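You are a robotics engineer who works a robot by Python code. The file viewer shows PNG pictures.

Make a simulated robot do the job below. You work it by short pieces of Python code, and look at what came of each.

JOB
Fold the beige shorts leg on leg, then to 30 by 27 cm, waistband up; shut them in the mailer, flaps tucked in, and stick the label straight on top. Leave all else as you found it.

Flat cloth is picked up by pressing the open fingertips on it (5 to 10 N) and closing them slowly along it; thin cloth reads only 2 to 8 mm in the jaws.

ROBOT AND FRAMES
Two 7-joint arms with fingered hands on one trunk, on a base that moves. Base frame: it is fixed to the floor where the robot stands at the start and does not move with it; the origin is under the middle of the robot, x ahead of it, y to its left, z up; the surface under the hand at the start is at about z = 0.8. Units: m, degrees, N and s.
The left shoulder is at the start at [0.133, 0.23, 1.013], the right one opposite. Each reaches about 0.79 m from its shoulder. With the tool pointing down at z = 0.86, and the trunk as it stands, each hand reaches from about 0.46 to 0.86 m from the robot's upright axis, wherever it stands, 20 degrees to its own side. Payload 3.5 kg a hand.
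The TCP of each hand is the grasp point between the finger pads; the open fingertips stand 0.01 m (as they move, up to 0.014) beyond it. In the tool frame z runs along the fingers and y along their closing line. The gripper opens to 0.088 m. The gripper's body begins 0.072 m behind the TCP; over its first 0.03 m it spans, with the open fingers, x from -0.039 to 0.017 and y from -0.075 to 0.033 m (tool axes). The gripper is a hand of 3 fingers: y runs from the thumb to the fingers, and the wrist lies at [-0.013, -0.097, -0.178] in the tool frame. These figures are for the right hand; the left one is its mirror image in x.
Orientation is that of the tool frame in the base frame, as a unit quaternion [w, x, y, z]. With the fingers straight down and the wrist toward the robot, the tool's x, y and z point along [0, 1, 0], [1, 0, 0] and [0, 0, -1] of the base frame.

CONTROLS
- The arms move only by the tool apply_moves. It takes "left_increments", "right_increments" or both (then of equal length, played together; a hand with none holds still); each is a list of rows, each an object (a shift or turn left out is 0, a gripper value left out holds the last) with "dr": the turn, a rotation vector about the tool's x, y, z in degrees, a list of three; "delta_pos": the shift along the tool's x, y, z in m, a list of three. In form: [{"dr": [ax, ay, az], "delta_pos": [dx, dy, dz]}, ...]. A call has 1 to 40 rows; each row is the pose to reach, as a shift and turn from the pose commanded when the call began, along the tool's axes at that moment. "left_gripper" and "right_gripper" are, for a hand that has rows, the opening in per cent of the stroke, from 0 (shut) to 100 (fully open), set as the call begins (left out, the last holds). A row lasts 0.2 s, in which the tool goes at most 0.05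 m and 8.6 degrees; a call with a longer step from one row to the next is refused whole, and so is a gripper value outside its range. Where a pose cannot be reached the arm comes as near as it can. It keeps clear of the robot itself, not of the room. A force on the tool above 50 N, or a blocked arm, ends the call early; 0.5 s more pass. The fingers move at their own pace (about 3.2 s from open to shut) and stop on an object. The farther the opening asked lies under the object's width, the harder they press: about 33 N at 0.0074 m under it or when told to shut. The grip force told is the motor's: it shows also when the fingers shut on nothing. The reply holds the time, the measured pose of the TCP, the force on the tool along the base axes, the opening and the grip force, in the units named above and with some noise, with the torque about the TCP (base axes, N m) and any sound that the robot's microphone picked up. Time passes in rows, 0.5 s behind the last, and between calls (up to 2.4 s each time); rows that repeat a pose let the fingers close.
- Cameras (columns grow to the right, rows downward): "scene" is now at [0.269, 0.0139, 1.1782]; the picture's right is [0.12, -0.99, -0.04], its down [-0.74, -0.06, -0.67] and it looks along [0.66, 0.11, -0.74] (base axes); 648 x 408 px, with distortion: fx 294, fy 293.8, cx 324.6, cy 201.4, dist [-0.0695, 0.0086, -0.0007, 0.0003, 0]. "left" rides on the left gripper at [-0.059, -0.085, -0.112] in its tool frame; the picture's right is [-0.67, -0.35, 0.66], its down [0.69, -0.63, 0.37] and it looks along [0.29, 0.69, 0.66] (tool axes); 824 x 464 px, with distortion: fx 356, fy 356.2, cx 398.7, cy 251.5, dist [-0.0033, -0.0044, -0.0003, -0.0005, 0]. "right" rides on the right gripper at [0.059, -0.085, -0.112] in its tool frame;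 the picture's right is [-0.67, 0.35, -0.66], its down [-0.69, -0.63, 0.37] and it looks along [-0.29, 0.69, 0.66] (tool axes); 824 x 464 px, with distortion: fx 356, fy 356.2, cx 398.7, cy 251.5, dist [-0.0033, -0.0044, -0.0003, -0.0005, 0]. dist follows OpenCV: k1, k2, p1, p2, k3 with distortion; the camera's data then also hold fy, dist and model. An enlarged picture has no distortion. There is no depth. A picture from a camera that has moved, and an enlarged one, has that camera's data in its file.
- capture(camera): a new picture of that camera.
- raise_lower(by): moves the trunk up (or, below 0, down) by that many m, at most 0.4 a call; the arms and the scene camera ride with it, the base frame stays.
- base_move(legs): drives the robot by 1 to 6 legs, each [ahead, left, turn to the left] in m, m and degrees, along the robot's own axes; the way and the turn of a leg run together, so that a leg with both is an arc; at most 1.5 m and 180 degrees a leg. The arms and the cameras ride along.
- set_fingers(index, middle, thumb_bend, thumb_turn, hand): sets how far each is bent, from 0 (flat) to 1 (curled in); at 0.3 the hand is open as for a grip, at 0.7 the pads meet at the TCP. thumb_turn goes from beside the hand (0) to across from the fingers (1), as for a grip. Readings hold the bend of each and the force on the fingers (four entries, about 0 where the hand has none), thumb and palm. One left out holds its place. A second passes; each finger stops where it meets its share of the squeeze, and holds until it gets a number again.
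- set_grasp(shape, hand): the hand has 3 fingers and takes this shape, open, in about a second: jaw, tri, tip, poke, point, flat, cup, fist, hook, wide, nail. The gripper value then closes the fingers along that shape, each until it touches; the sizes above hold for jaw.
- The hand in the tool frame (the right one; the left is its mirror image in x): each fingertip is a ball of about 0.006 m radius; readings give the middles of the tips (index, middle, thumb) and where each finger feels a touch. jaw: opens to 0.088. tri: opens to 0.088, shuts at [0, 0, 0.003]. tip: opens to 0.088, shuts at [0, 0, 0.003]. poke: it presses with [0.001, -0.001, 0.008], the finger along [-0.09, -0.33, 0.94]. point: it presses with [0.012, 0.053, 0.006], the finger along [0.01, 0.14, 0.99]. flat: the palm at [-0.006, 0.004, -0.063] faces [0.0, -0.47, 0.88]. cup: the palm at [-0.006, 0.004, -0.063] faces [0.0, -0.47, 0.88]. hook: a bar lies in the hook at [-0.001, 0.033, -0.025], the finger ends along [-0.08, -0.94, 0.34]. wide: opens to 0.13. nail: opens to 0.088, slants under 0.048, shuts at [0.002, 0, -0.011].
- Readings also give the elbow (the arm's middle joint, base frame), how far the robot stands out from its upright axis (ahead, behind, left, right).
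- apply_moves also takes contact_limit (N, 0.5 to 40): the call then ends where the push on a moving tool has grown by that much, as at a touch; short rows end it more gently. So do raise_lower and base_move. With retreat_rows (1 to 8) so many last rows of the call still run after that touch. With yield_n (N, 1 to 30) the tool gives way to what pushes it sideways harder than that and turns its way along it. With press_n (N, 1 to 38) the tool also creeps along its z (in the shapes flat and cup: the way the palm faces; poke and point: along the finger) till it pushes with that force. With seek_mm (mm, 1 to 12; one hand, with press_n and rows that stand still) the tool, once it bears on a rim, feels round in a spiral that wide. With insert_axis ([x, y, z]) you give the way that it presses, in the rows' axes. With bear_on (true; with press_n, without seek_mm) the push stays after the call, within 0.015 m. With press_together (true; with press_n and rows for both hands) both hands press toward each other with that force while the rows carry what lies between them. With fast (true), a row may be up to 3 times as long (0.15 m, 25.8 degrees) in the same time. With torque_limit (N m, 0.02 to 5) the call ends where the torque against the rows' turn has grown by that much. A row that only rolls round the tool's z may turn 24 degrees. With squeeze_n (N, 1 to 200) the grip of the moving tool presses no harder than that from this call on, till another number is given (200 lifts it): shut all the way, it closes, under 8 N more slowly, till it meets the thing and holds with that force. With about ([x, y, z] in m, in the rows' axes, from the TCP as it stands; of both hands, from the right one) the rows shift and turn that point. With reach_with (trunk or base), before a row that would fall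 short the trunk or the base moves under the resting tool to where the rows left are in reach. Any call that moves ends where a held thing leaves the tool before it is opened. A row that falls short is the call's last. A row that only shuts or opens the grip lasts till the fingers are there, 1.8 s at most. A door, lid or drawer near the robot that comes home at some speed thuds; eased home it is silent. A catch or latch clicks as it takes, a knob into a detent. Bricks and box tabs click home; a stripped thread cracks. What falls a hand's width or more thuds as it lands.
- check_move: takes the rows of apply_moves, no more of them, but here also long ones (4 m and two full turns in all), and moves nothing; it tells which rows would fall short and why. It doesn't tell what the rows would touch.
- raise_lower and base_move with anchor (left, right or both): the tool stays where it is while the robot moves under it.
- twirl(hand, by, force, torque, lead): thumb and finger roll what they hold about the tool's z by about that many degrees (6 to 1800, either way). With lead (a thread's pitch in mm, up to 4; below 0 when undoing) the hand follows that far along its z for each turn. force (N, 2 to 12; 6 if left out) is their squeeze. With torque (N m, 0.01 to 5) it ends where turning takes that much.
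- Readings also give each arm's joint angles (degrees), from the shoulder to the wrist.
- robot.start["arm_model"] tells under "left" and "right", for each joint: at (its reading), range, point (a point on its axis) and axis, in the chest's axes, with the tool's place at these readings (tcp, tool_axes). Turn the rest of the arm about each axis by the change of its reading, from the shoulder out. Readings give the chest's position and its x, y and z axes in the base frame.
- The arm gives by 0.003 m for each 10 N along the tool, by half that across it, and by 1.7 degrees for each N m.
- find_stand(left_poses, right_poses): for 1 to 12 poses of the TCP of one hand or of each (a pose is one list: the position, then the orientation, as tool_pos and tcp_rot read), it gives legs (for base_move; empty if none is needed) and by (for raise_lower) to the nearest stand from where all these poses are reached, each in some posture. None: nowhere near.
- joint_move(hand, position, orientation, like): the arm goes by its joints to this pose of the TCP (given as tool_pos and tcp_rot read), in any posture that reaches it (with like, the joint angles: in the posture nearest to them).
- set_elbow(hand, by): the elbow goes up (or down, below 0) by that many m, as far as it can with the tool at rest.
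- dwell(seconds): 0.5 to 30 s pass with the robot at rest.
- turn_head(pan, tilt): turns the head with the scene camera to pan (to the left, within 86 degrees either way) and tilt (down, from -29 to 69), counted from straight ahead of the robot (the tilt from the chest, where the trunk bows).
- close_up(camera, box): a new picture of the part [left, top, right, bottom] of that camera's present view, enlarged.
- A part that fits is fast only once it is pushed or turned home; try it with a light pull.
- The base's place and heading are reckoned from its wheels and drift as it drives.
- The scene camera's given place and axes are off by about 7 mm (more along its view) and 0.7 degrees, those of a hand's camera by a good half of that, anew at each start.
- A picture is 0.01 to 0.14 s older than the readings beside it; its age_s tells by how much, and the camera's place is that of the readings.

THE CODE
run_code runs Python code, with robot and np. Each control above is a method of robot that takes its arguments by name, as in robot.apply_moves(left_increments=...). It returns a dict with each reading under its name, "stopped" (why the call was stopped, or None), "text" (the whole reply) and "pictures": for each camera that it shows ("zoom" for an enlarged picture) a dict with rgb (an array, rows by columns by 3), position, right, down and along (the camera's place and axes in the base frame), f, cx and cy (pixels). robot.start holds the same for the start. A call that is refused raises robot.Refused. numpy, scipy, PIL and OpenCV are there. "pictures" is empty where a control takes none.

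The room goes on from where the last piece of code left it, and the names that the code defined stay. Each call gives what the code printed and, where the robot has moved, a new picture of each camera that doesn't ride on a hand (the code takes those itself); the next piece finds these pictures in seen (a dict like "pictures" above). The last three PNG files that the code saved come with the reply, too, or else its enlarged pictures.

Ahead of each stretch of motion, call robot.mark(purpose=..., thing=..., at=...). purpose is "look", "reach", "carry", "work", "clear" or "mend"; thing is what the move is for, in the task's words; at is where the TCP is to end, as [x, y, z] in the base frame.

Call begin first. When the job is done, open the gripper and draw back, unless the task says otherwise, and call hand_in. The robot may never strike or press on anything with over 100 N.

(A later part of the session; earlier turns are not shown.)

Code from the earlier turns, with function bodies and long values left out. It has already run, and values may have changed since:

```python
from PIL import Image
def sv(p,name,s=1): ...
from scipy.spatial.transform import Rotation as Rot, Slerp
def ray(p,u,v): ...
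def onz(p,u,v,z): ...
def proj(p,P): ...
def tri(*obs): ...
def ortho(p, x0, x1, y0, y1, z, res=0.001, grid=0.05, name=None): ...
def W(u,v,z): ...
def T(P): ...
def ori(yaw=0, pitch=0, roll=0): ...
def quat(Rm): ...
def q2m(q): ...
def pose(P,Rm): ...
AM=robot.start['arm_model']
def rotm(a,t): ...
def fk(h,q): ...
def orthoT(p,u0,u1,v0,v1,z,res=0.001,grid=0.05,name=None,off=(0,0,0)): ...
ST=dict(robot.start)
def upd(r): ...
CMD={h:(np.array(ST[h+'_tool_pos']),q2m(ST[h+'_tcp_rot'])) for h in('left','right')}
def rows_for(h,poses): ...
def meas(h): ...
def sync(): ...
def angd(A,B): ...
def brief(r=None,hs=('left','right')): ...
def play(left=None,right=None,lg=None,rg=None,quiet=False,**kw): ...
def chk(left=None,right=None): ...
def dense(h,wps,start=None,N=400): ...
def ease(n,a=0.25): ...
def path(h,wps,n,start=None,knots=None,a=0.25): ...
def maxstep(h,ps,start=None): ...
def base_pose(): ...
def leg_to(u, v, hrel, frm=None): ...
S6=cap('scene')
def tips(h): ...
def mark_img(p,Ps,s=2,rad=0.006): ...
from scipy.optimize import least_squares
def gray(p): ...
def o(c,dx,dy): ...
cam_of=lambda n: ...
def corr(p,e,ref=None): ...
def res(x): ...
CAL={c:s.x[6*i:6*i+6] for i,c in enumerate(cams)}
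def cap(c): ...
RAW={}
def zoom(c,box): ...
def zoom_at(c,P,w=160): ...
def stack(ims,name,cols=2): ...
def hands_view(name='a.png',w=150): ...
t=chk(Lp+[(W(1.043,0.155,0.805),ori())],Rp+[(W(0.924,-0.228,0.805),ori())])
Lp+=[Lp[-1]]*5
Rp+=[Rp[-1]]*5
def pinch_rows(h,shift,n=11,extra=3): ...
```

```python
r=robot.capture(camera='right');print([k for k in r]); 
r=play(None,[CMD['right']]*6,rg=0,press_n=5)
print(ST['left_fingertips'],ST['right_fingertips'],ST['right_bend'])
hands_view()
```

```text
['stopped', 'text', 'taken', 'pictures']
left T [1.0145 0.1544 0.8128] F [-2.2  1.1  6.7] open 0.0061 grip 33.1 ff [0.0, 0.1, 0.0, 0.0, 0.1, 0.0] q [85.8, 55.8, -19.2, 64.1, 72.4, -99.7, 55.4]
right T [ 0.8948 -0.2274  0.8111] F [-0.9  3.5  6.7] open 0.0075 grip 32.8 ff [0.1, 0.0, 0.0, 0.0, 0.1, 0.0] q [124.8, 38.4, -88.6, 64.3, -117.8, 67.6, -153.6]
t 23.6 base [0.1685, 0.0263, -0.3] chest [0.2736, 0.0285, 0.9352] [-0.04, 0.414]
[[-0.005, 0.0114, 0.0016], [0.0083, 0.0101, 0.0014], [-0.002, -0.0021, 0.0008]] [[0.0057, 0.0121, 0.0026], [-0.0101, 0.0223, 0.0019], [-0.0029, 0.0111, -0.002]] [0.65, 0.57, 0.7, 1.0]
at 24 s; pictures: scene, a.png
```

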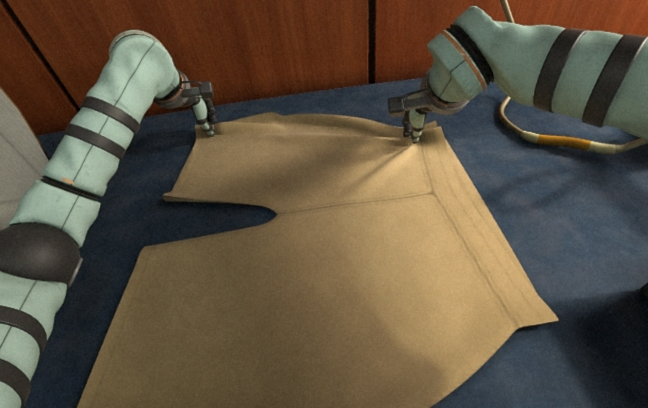

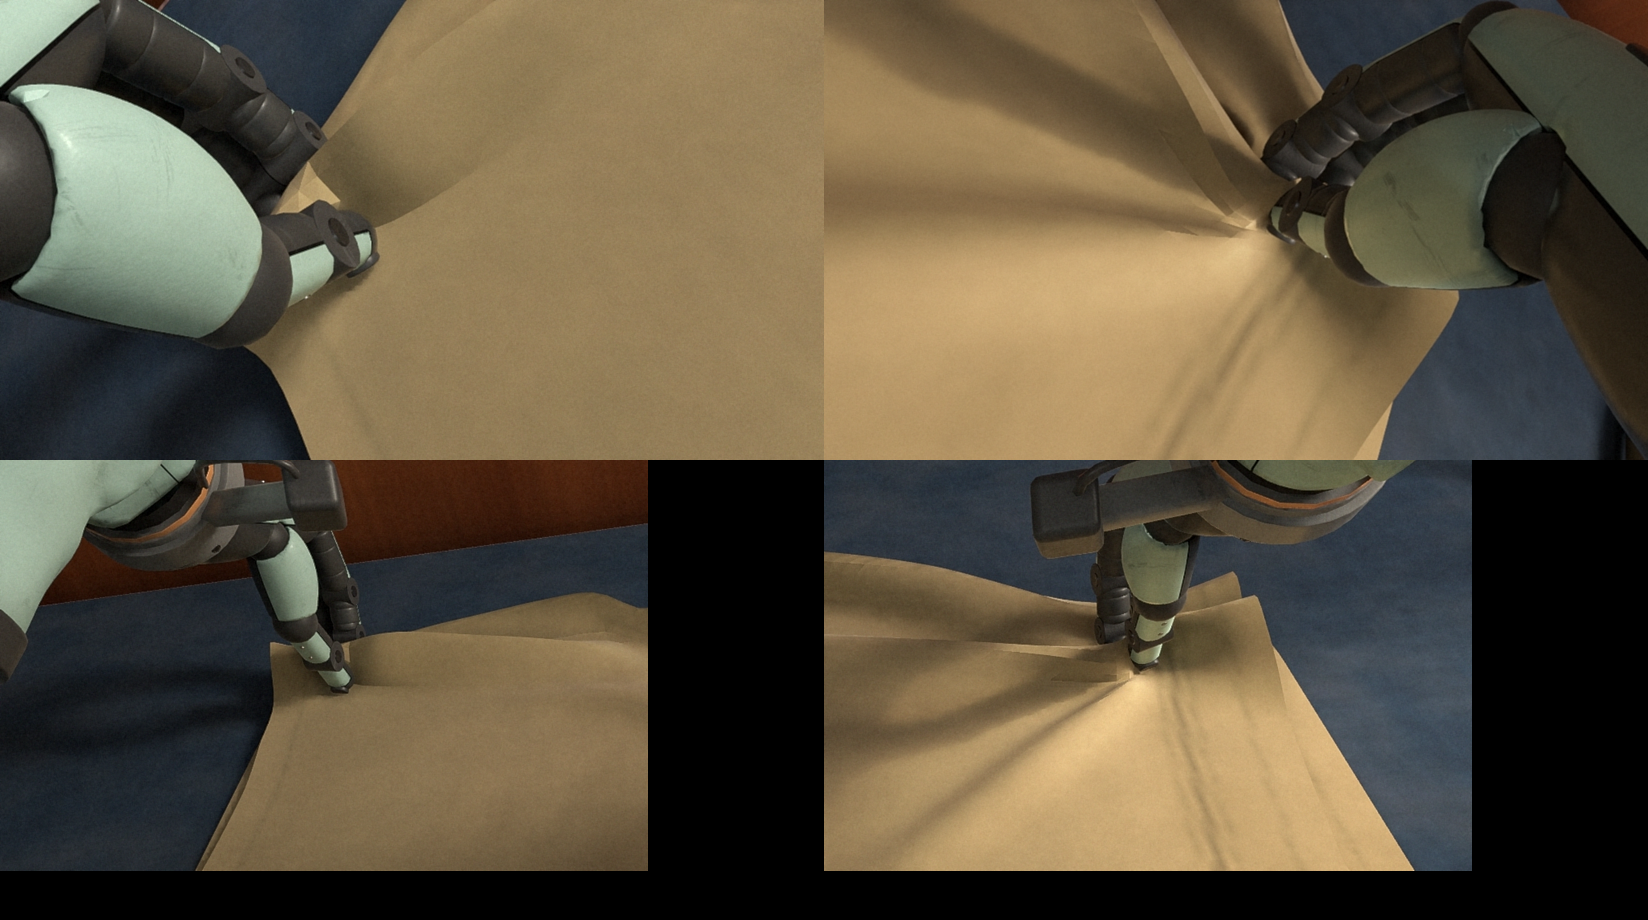

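```python
robot.mark(purpose='work',thing='beige shorts',at=[float(x) for x in W(0.54,0.155,0.83)])
Lp=path('left',[(W(1.005,0.155,0.85),ori(0,2)),(W(0.96,0.155,0.915),ori(0,8))],10)
Rp=path('right',[(W(0.885,-0.227,0.838),ori(0,2)),(W(0.855,-0.227,0.875),ori(0,8))],10)
r=play(Lp,Rp)
print(ST['left_fingertips'],ST['right_fingertips'])
hands_view(w=220);sv(cap('scene'),'s.png',2)
```

```text
left T [0.96   0.1543 0.9105] F [ 0.5  1.5 -1.8] open 0.0038 grip 33.2 ff [0.0, 0.1, 0.0, 0.0, 0.0, 0.0] q [84.8, 64.7, -14.6, 85.9, 82.8, -114.5, 71.3]
right T [ 0.8565 -0.227   0.8726] F [-0.5  1.9  1.2] open 0.0035 grip 32.8 ff [0.0, 0.0, 0.0, 0.0, 0.0, 0.0] q [131.0, 49.5, -88.6, 84.7, -125.7, 69.3, -140.9]
t 26.7 base [0.1685, 0.0263, -0.3] chest [0.2758, 0.0284, 0.9348] [-0.04, 0.414]
EXTRA ['the left forearm leant on something, up to 7 N']
[[-0.007, 0.0103, 0.0021], [0.0067, 0.0051, 0.0015], [-0.004, -0.0015, 0.001]] [[0.0059, 0.0104, 0.0031], [-0.0101, 0.0223, 0.0019], [-0.0038, 0.0117, -0.0017]]
at 27 s; pictures: scene, a.png, s.png
```

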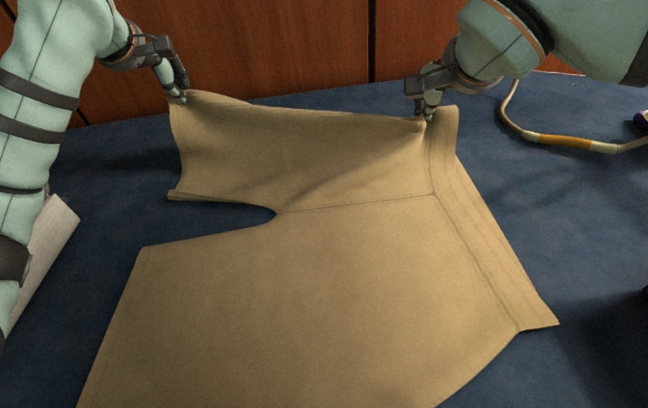

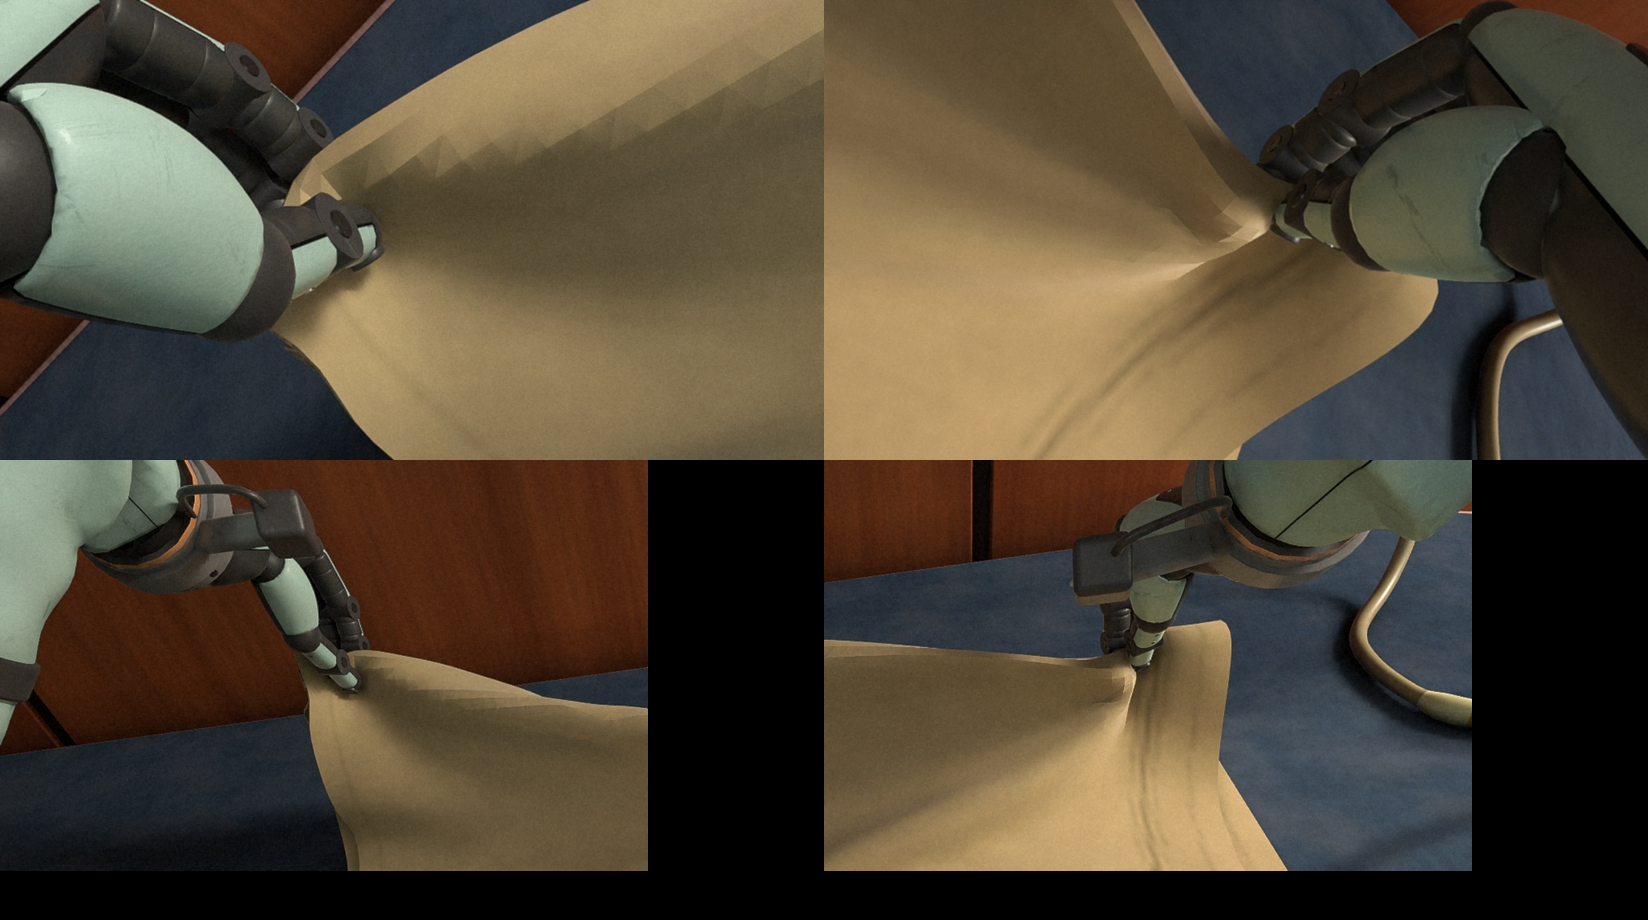

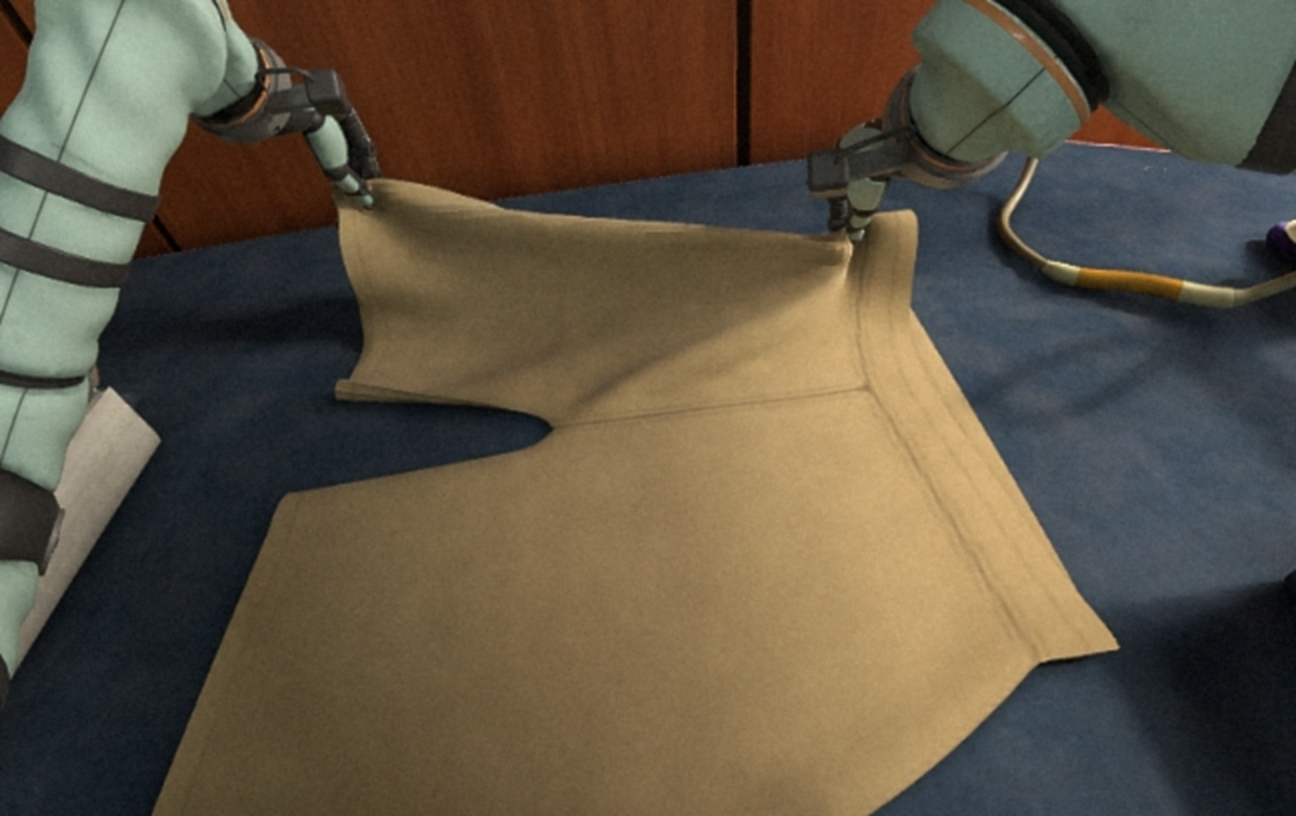

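```python
print(T(ST['left_elbow']),T(ST['right_elbow']))
robot.mark(purpose='mend',thing='left elbow clear of the mailer',at=ST['left_tool_pos'])
r=upd(robot.set_elbow(hand='left',by=0.16));brief(r)
print(T(ST['left_elbow']),T(ST['right_elbow']))
S8=cap('scene');sv(S8,'s.png',2)
print(T(onz(S8,80,220,0.80)),T(onz(corr(S6,CAL['scene']),89,217.5,0.80)))
```

```text
[0.6543 0.3092 0.901 ] [ 0.5136 -0.4285  1.042 ]
left T [0.9603 0.1551 0.9111] F [ 0.1  1.8 -1. ] open 0.0038 grip 32.8 ff [0.1, 0.0, 0.1, 0.1, 0.0, 0.0] q [138.9, 85.2, -104.1, 87.0, 98.3, -70.1, 70.4]
right T [ 0.8566 -0.2267  0.8722] F [ 0.6  1.7 -0.1] open 0.0035 grip 33.1 ff [0.0, 0.0, 0.0, 0.0, 0.0, 0.0] q [130.9, 49.6, -88.3, 84.6, -125.8, 69.4, -141.1]
t 28.9 base [0.1685, 0.0263, -0.3] chest [0.2758, 0.0288, 0.9342] [-0.04, 0.414]
[0.6039 0.3413 1.059 ] [ 0.5146 -0.4288  1.041 ]
[0.8113 0.3375 0.8   ] [0.8149 0.3246 0.8   ]
at 29 s; pictures: scene, s.png
```

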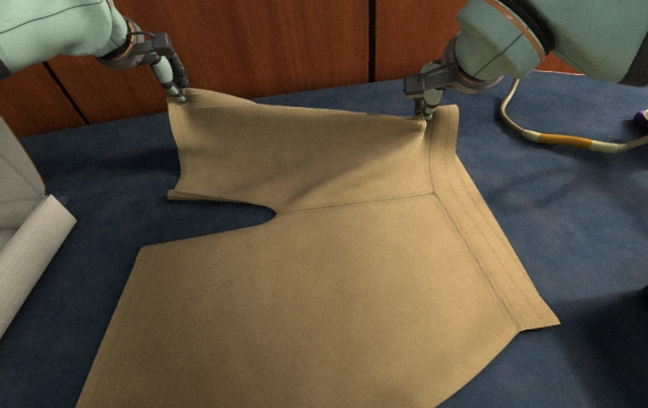

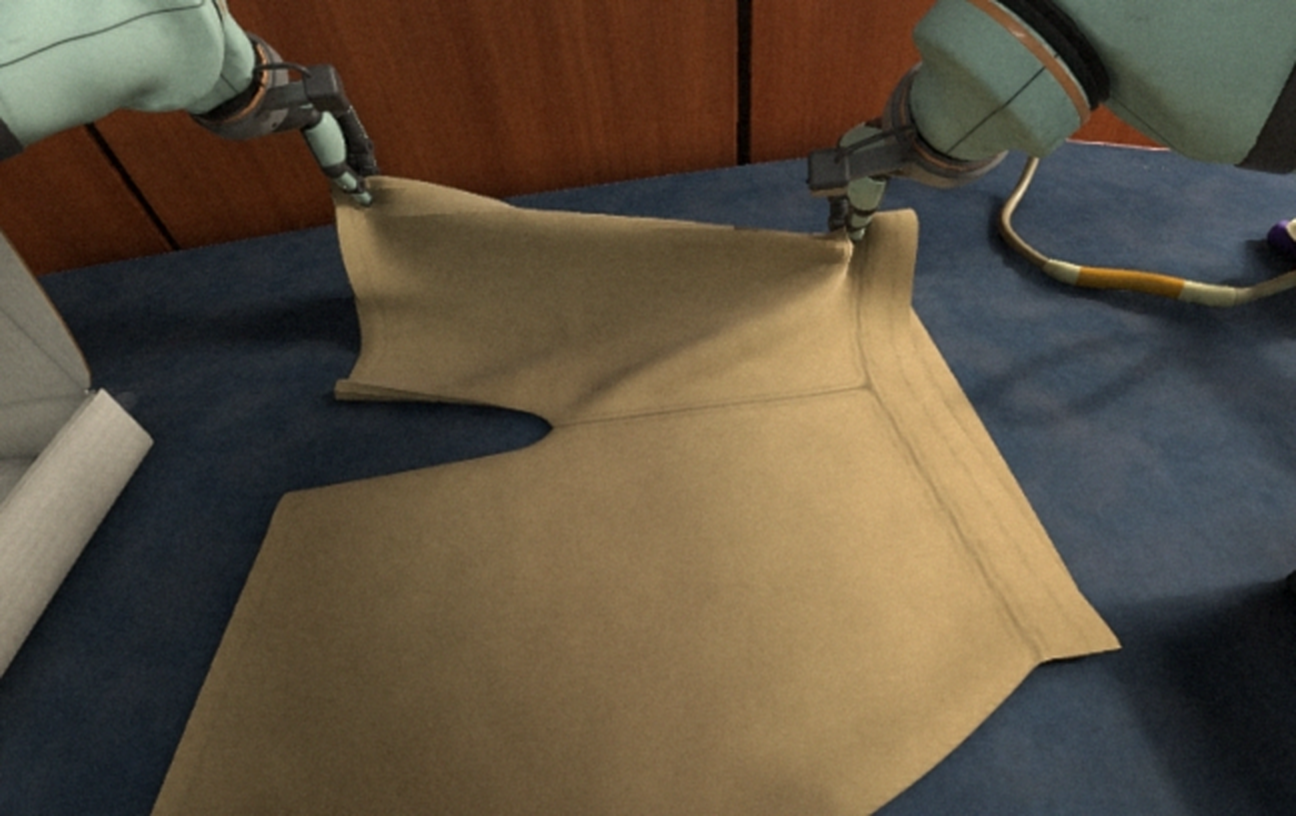

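```python
robot.mark(purpose='work',thing='beige shorts',at=[float(x) for x in W(0.54,0.155,0.83)])
Lp=path('left',[(W(0.885,0.155,0.985),ori(0,15)),(W(0.80,0.155,1.015),ori(0,22))],10)
Rp=path('right',[(W(0.82,-0.227,0.905),ori(0,15)),(W(0.785,-0.227,0.92),ori(0,22))],10)
t=chk(Lp,Rp)
if 'every' in t:
    r=play(Lp,Rp);print(T(ST['left_elbow']),T(ST['right_elbow']))
    hands_view(w=260);sv(cap('scene'),'s.png',2)
```

```text
every row is in reach
left T [0.8009 0.1564 1.015 ] F [ 0.4  0.7 -0.8] open 0.0035 grip 33.1 ff [0.1, 0.0, 0.0, 0.0, 0.1, 0.0] q [155.5, 105.7, -93.4, 125.1, 100.3, -98.0, 95.1]
right T [ 0.7853 -0.2269  0.9195] F [1.  1.6 1.7] open 0.0035 grip 33.1 ff [0.0, 0.0, 0.0, 0.0, 0.0, 0.1] q [135.6, 63.0, -87.9, 112.6, -144.5, 74.1, -121.7]
t 31.9 base [0.1685, 0.0263, -0.3] chest [0.2751, 0.0288, 0.9343] [-0.04, 0.414]
[0.5207 0.4133 1.049 ] [ 0.4635 -0.4762  1.067 ]
at 32 s; pictures: scene, a.png, s.png
```

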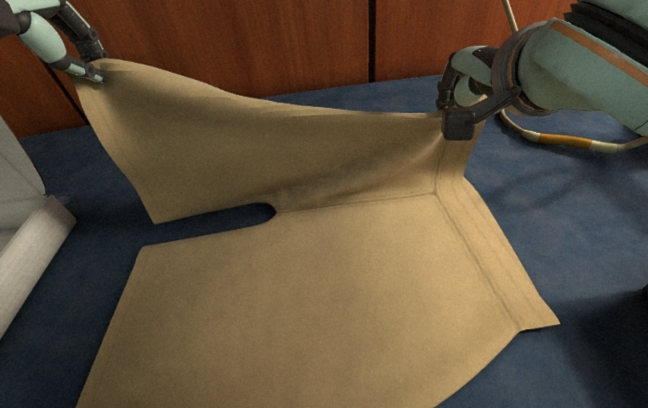

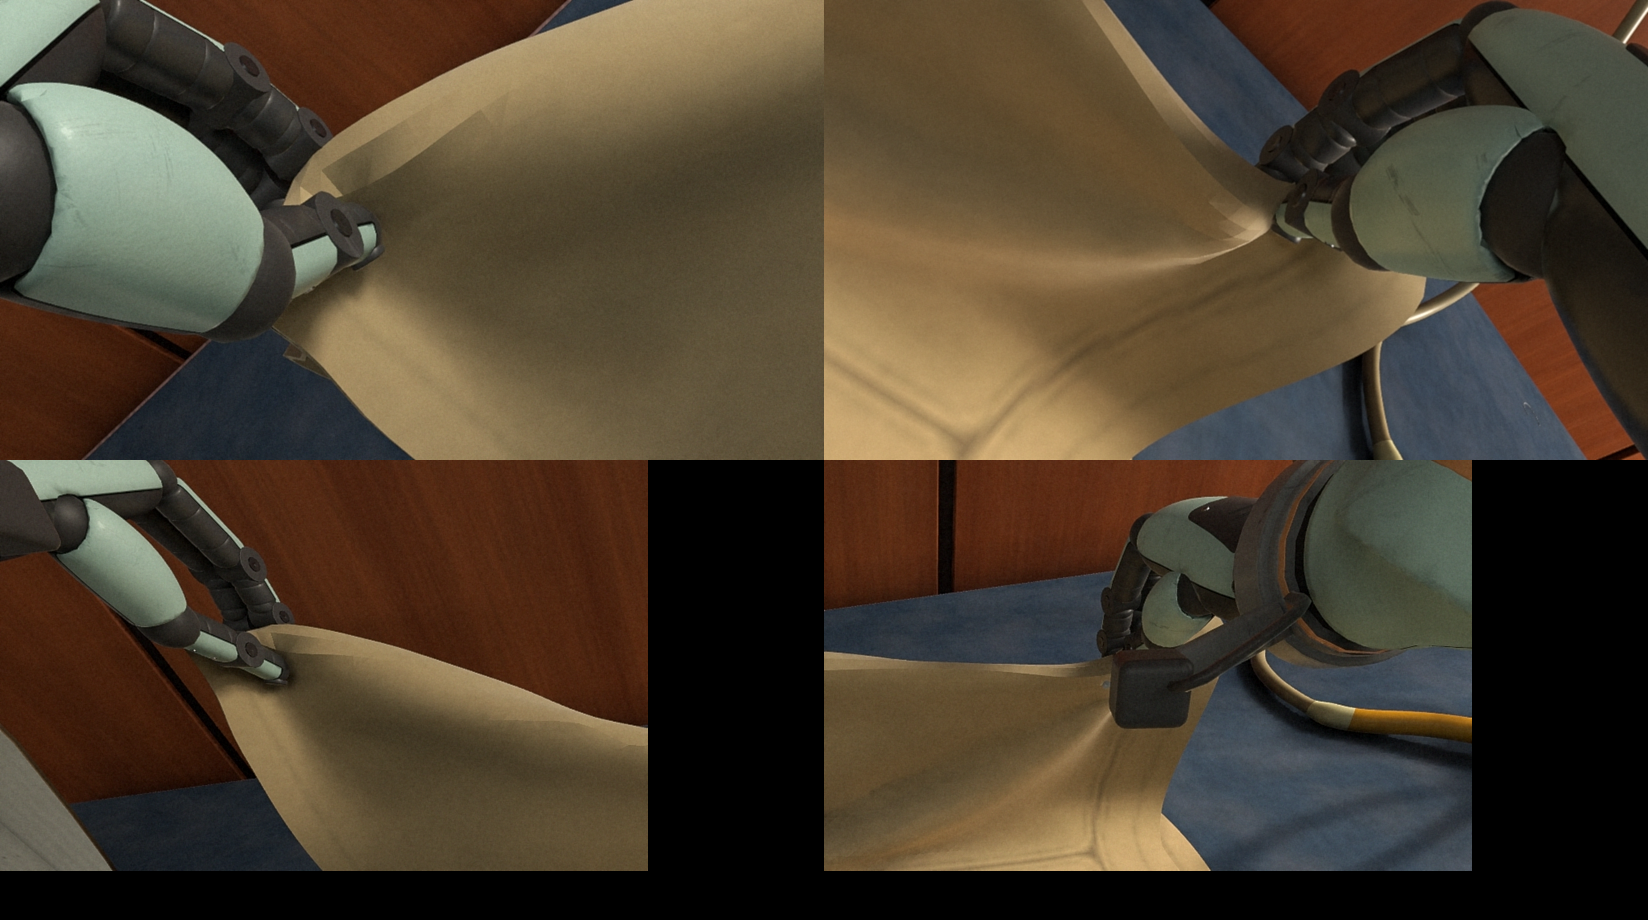

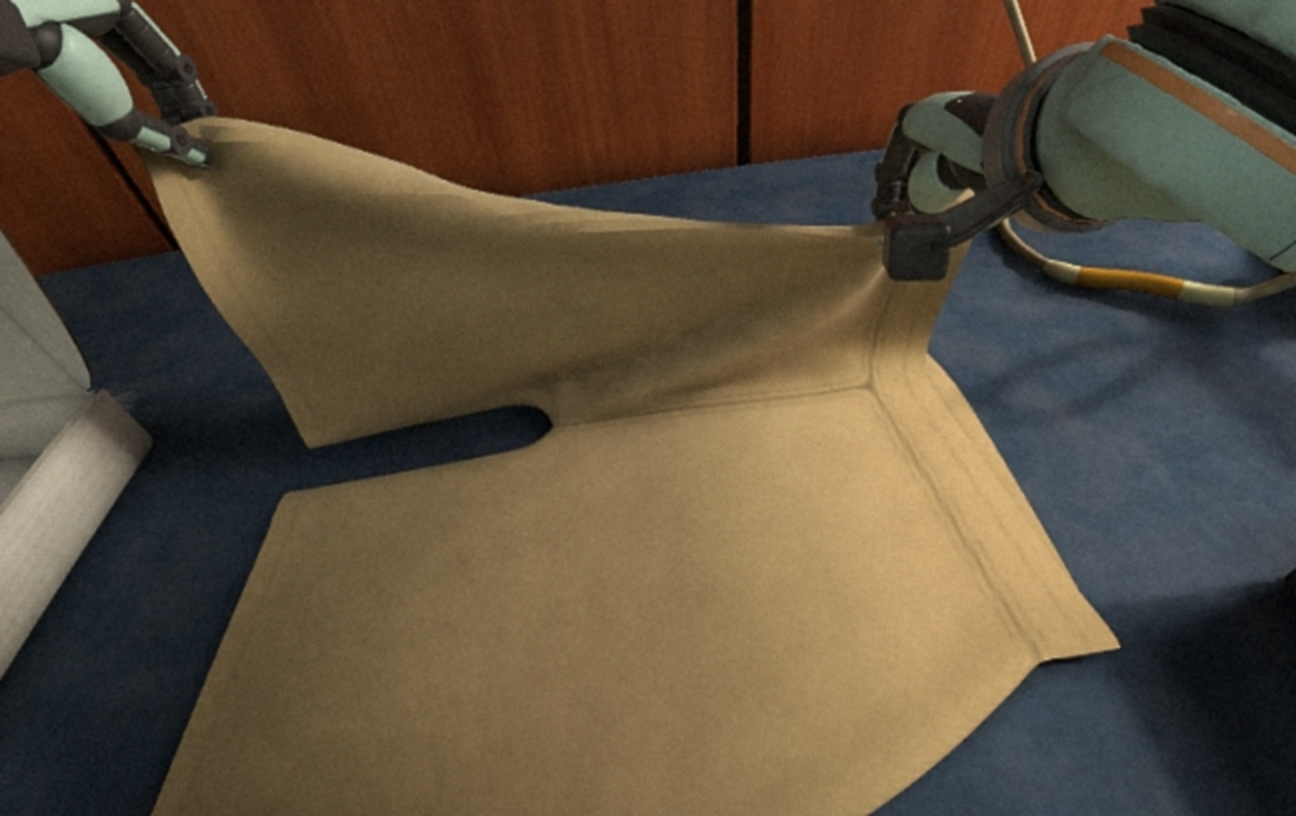

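```python
lg=leg_to(-0.02,-0.05,0);print(lg)
r=upd(robot.base_move(legs=[lg],anchor='both'));sync();brief(r);print(base_pose())
print(T(ST['left_elbow']),T(ST['right_elbow']))
for h in('left','right'): print(angd(meas(h)[1],ori(0,22)))
r=upd(robot.turn_head(pan=0,tilt=20))
S9=cap('scene');sv(S9,'s.png',2)
orthoT(S9,0.40,1.0,-0.38,0.4,0.804,res=0.0008,name='a.png');
```

```text
[-0.18419273574006964, -0.056914031434558914, 15.300000000000002]
left T [0.7982 0.1702 1.0156] F [-2.3 -0.6  1.9] open 0.0035 grip 33.2 ff [0.0, 0.0, 0.0, 0.0, 0.1, 0.0] q [135.6, 58.1, -86.1, 61.2, 92.1, -65.1, 58.1]
right T [ 0.7883 -0.2131  0.9194] F [-0.6  0.9  2.1] open 0.0035 grip 33.3 ff [0.1, 0.0, 0.0, 0.1, 0.0, 0.0] q [128.3, 62.2, -89.0, 79.0, -135.9, 61.4, -136.1]
t 36.6 base [-0.0032, -0.0526, 16.2] chest [0.098, -0.0214, 0.9342] [-0.04, 0.415]
[-0.0167 -0.05    1.2   ]
[0.3884 0.3059 1.067 ] [ 0.4042 -0.4116  1.036 ]
0.8550375719690093
1.2680790557789023
at 38 s; pictures: scene, s.png, a.png
```

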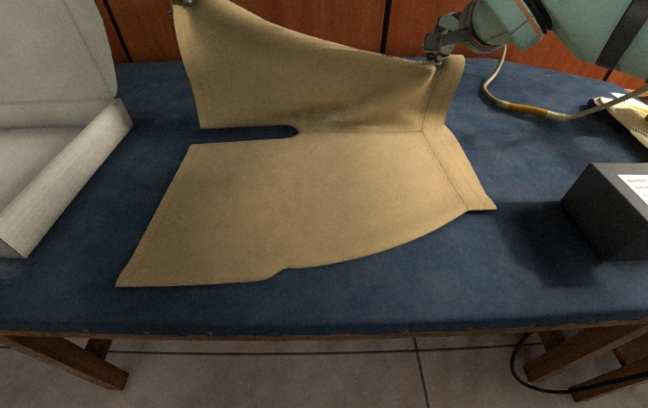

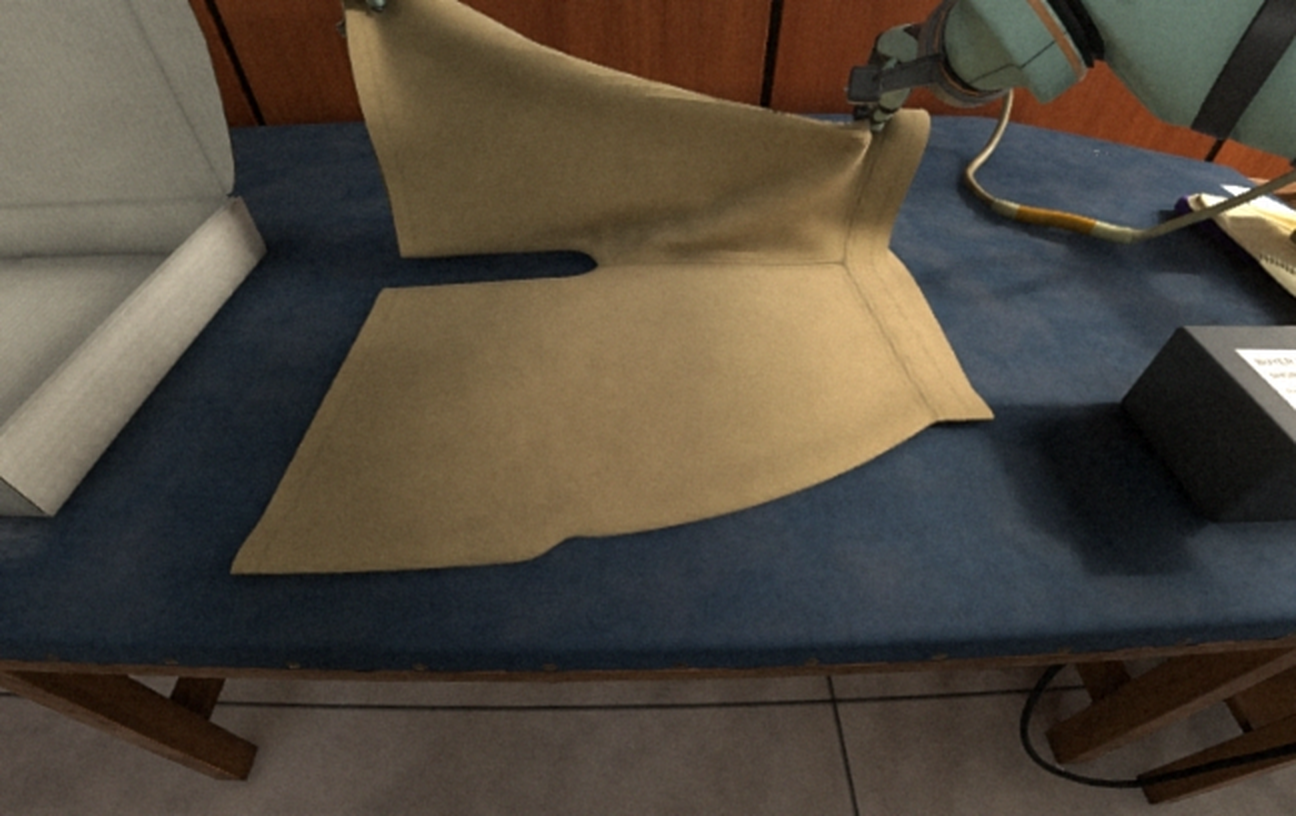

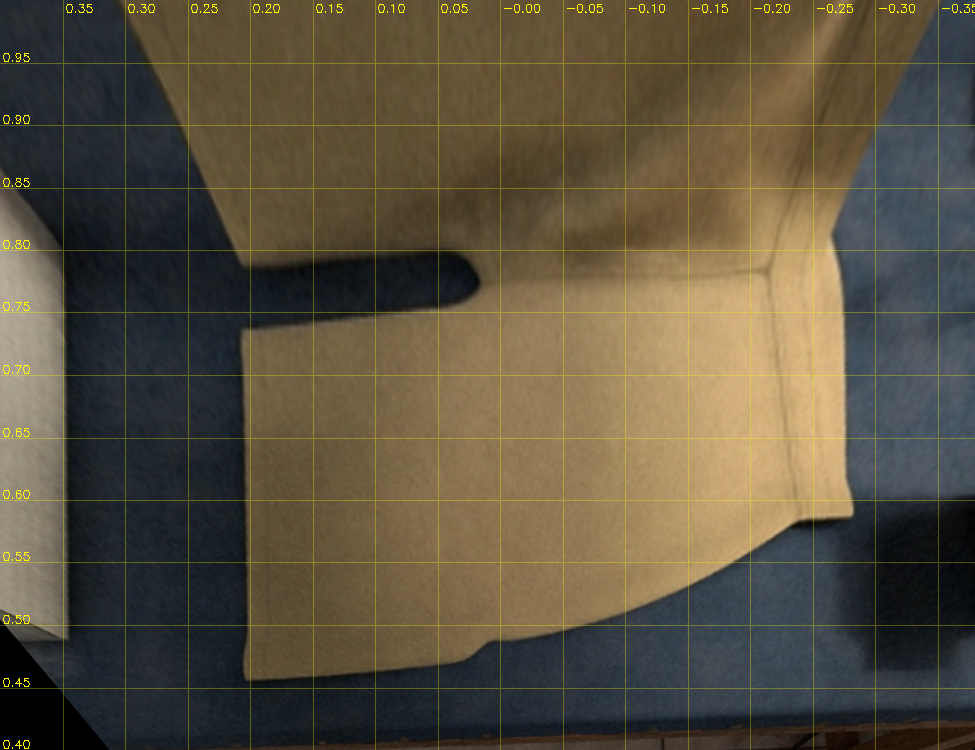

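```python
robot.mark(purpose='work',thing='beige shorts',at=[float(x) for x in W(0.54,0.167,0.835)])
Lp=path('left',[(W(0.66,0.168,0.99),ori(0,31)),(W(0.57,0.167,0.905),ori(0,38)),(W(0.54,0.167,0.838),ori(0,40))],16)
Rp=path('right',[(W(0.725,-0.215,0.905),ori(0,31)),(W(0.68,-0.216,0.868),ori(0,38)),(W(0.662,-0.216,0.838),ori(0,40))],16)
print(maxstep('left',Lp))
t=chk(Lp,Rp)
if 'every' in t:
    r=play(Lp,Rp);print(T(ST['left_elbow']),T(ST['right_elbow']))
    hands_view(w=260);S9=cap('scene');sv(S9,'s.png',2)
    orthoT(S9,0.40,1.0,-0.38,0.4,0.808,res=0.0008,name='b.png');
```

```text
(np.float64(0.0287), np.float64(1.68))
left hand would fall short: row 13, 14, 15, 16 (row 13: joint 4 at its end (1 is at the shoulder); short by 0.025 m and 1.0 degrees; another posture of the arm reaches the last pose; with reach_with the robot looks for a place from which the rows are in reach)
right hand would fall short: row 9, 10, 11, 12, 13, 14, 15, 16 (row 9: joint 5 at its end (1 is at the shoulder); short by 0.004 m and 0.0 degrees; another posture of the arm reaches the last pose; with reach_with the robot looks for a place from which the rows are in reach)
at 38 s; pictures: scene
```

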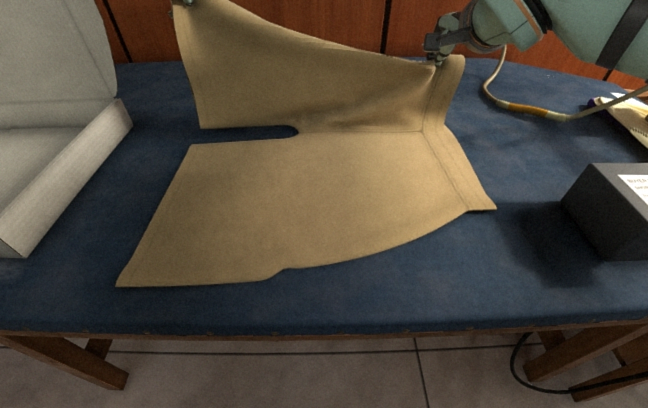

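```python
def chest():
    return np.array(ST['chest position']),np.array(ST['chest axes']).T
def fkw(h,q,ch=None):
    C,CR=ch or chest();p,Rm,pts,axs=fk(h,q)
    return CR@p+C,CR@Rm,pts@CR.T+C,axs@CR.T
def ik(h,P,Rm,q0,ch=None,elbow_z=None):
    lo,hi=np.array(AM[h]['range']).T
    def f(q):
        p,R_,pts,_=fkw(h,q,ch)
        r=list((p-P)*1000)+list(Rot.from_matrix(R_@Rm.T).as_rotvec()*200)+list((q-q0)*0.002)
        if elbow_z is not None: r.append((pts[3][2]-elbow_z)*20)
        return r
    s=least_squares(f,np.clip(q0,lo+1.01,hi-1.01),bounds=(lo+1,hi-1),max_nfev=60)
    p,R_,pts,_=fkw(h,s.x,ch)
    return s.x,np.linalg.norm(p-P),angd(R_,Rm),pts
for pt in (32,28,24):
    Lp=path('left',[(W(0.66,0.168,0.99),ori(0,22+(pt-22)*.5)),(W(0.57,0.167,0.905),ori(0,22+(pt-22)*.9)),(W(0.54,0.167,0.835),ori(0,pt))],16)
    Rp=path('right',[(W(0.725,-0.215,0.905),ori(0,22+(pt-22)*.5)),(W(0.68,-0.216,0.868),ori(0,22+(pt-22)*.9)),(W(0.662,-0.216,0.835),ori(0,pt))],16)
    print(pt);chk(Lp,Rp)
for ez in (1.04,1.0,0.96,0.92):
    q,e,a,pts=ik('right',W(0.662,-0.216,0.835),ori(0,35),np.array(ST['right_joint angles']),elbow_z=ez);print(q.round(0),round(e,4),round(a,1),T(pts[3]))
    q,e,a,pts=ik('left',W(0.54,0.167,0.835),ori(0,30),np.array(ST['left_joint angles']),elbow_z=ez);print(' L',q.round(0),round(e,4),round(a,1),T(pts[3]))
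```

```text
32
left hand would fall short: row 15, 16 (row 15: joint 4 at its end (1 is at the shoulder); short by 0.007 m and 0.0 degrees; another posture of the arm reaches the last pose; with reach_with the robot looks for a place from which the rows are in reach)
right hand would fall short: row 12, 13, 14, 15, 16 (row 12: joint 5 at its end (1 is at the shoulder); short by 0.011 m and 1.0 degrees; another posture of the arm reaches the last pose; with reach_with the robot looks for a place from which the rows are in reach)
28
right hand would fall short: row 14, 15, 16 (row 14: joint 5 at its end (1 is at the shoulder); short by 0.006 m and 0.0 degrees; another posture of the arm reaches the last pose; with reach_with the robot looks for a place from which the rows are in reach)
24
every row is in reach
[ 162.   56. -146.  118. -163.   59.  -68.] 0.0101 7.6 [ 0.3547 -0.3751  1.146 ]
 L [ 165.   80. -146.  143.   41.  -73.  141.] 0.0091 1.5 [0.2825 0.3921 1.1134]
[ 162.   56. -146.  118. -163.   59.  -68.] 0.0101 7.6 [ 0.3547 -0.3751  1.146 ]
 L [ 165.   80. -146.  143.   41.  -73.  141.] 0.0091 1.5 [0.2825 0.3921 1.1134]
[ 162.   56. -146.  118. -163.   59.  -68.] 0.0101 7.6 [ 0.3548 -0.3751  1.146 ]
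 L [ 165.   80. -146.  143.   41.  -73.  141.] 0.0091 1.5 [0.2825 0.3922 1.1133]
[ 162.   56. -146.  118. -163.   59.  -68.] 0.0101 7.6 [ 0.3548 -0.3751  1.146 ]
 L [ 165.   80. -146.  143.   41.  -73.  141.] 0.0091 1.5 [0.2824 0.3922 1.1133]
at 38 s; pictures: scene
```

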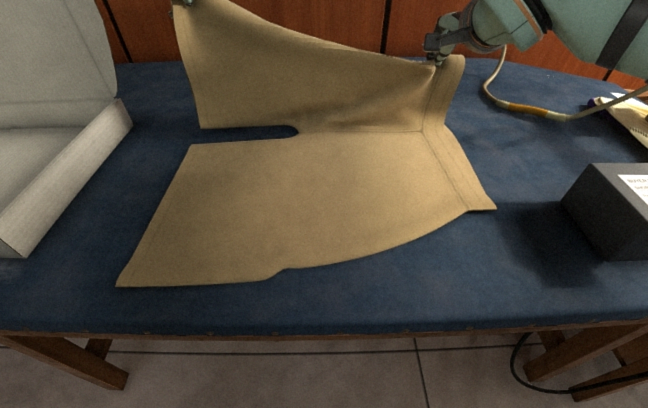

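```python
Lp=path('left',[(W(0.66,0.168,0.99),ori(0,25)),(W(0.57,0.167,0.905),ori(0,27.5)),(W(0.54,0.167,0.835),ori(0,28))],16)
Rp=path('right',[(W(0.725,-0.215,0.905),ori(0,23)),(W(0.68,-0.216,0.868),ori(0,24)),(W(0.662,-0.216,0.835),ori(0,24))],16)
t=chk(Lp,Rp)
if 'every' in t:
    r=play(Lp,Rp);print(T(ST['left_elbow']),T(ST['right_elbow']))
    hands_view(w=260);S9=cap('scene');sv(S9,'s.png',2)
    orthoT(S9,0.40,1.0,-0.38,0.4,0.808,res=0.0008,name='b.png');
```

```text
every row is in reach
left T [0.5394 0.1667 0.8349] F [ 0.8 -1.4  1.3] open 0.0035 grip 32.9 ff [0.1, 0.0, 0.1, 0.0, 0.0, 0.0] q [57.5, 59.8, -13.0, 144.4, 65.5, -117.6, 96.9]
right T [ 0.6617 -0.2161  0.8349] F [-0.2  2.4  1.5] open 0.0035 grip 33.3 ff [0.0, 0.0, 0.1, 0.0, 0.1, 0.0] q [122.7, 76.5, -92.8, 119.0, -163.8, 76.2, -110.2]
t 42.5 base [-0.0031, -0.0526, 16.2] chest [0.0973, -0.0219, 0.9342] [-0.04, 0.415]
[0.2985 0.4149 0.799 ] [ 0.3629 -0.4772  1.019 ]
at 42 s; pictures: scene, a.png, s.png, b.png
```

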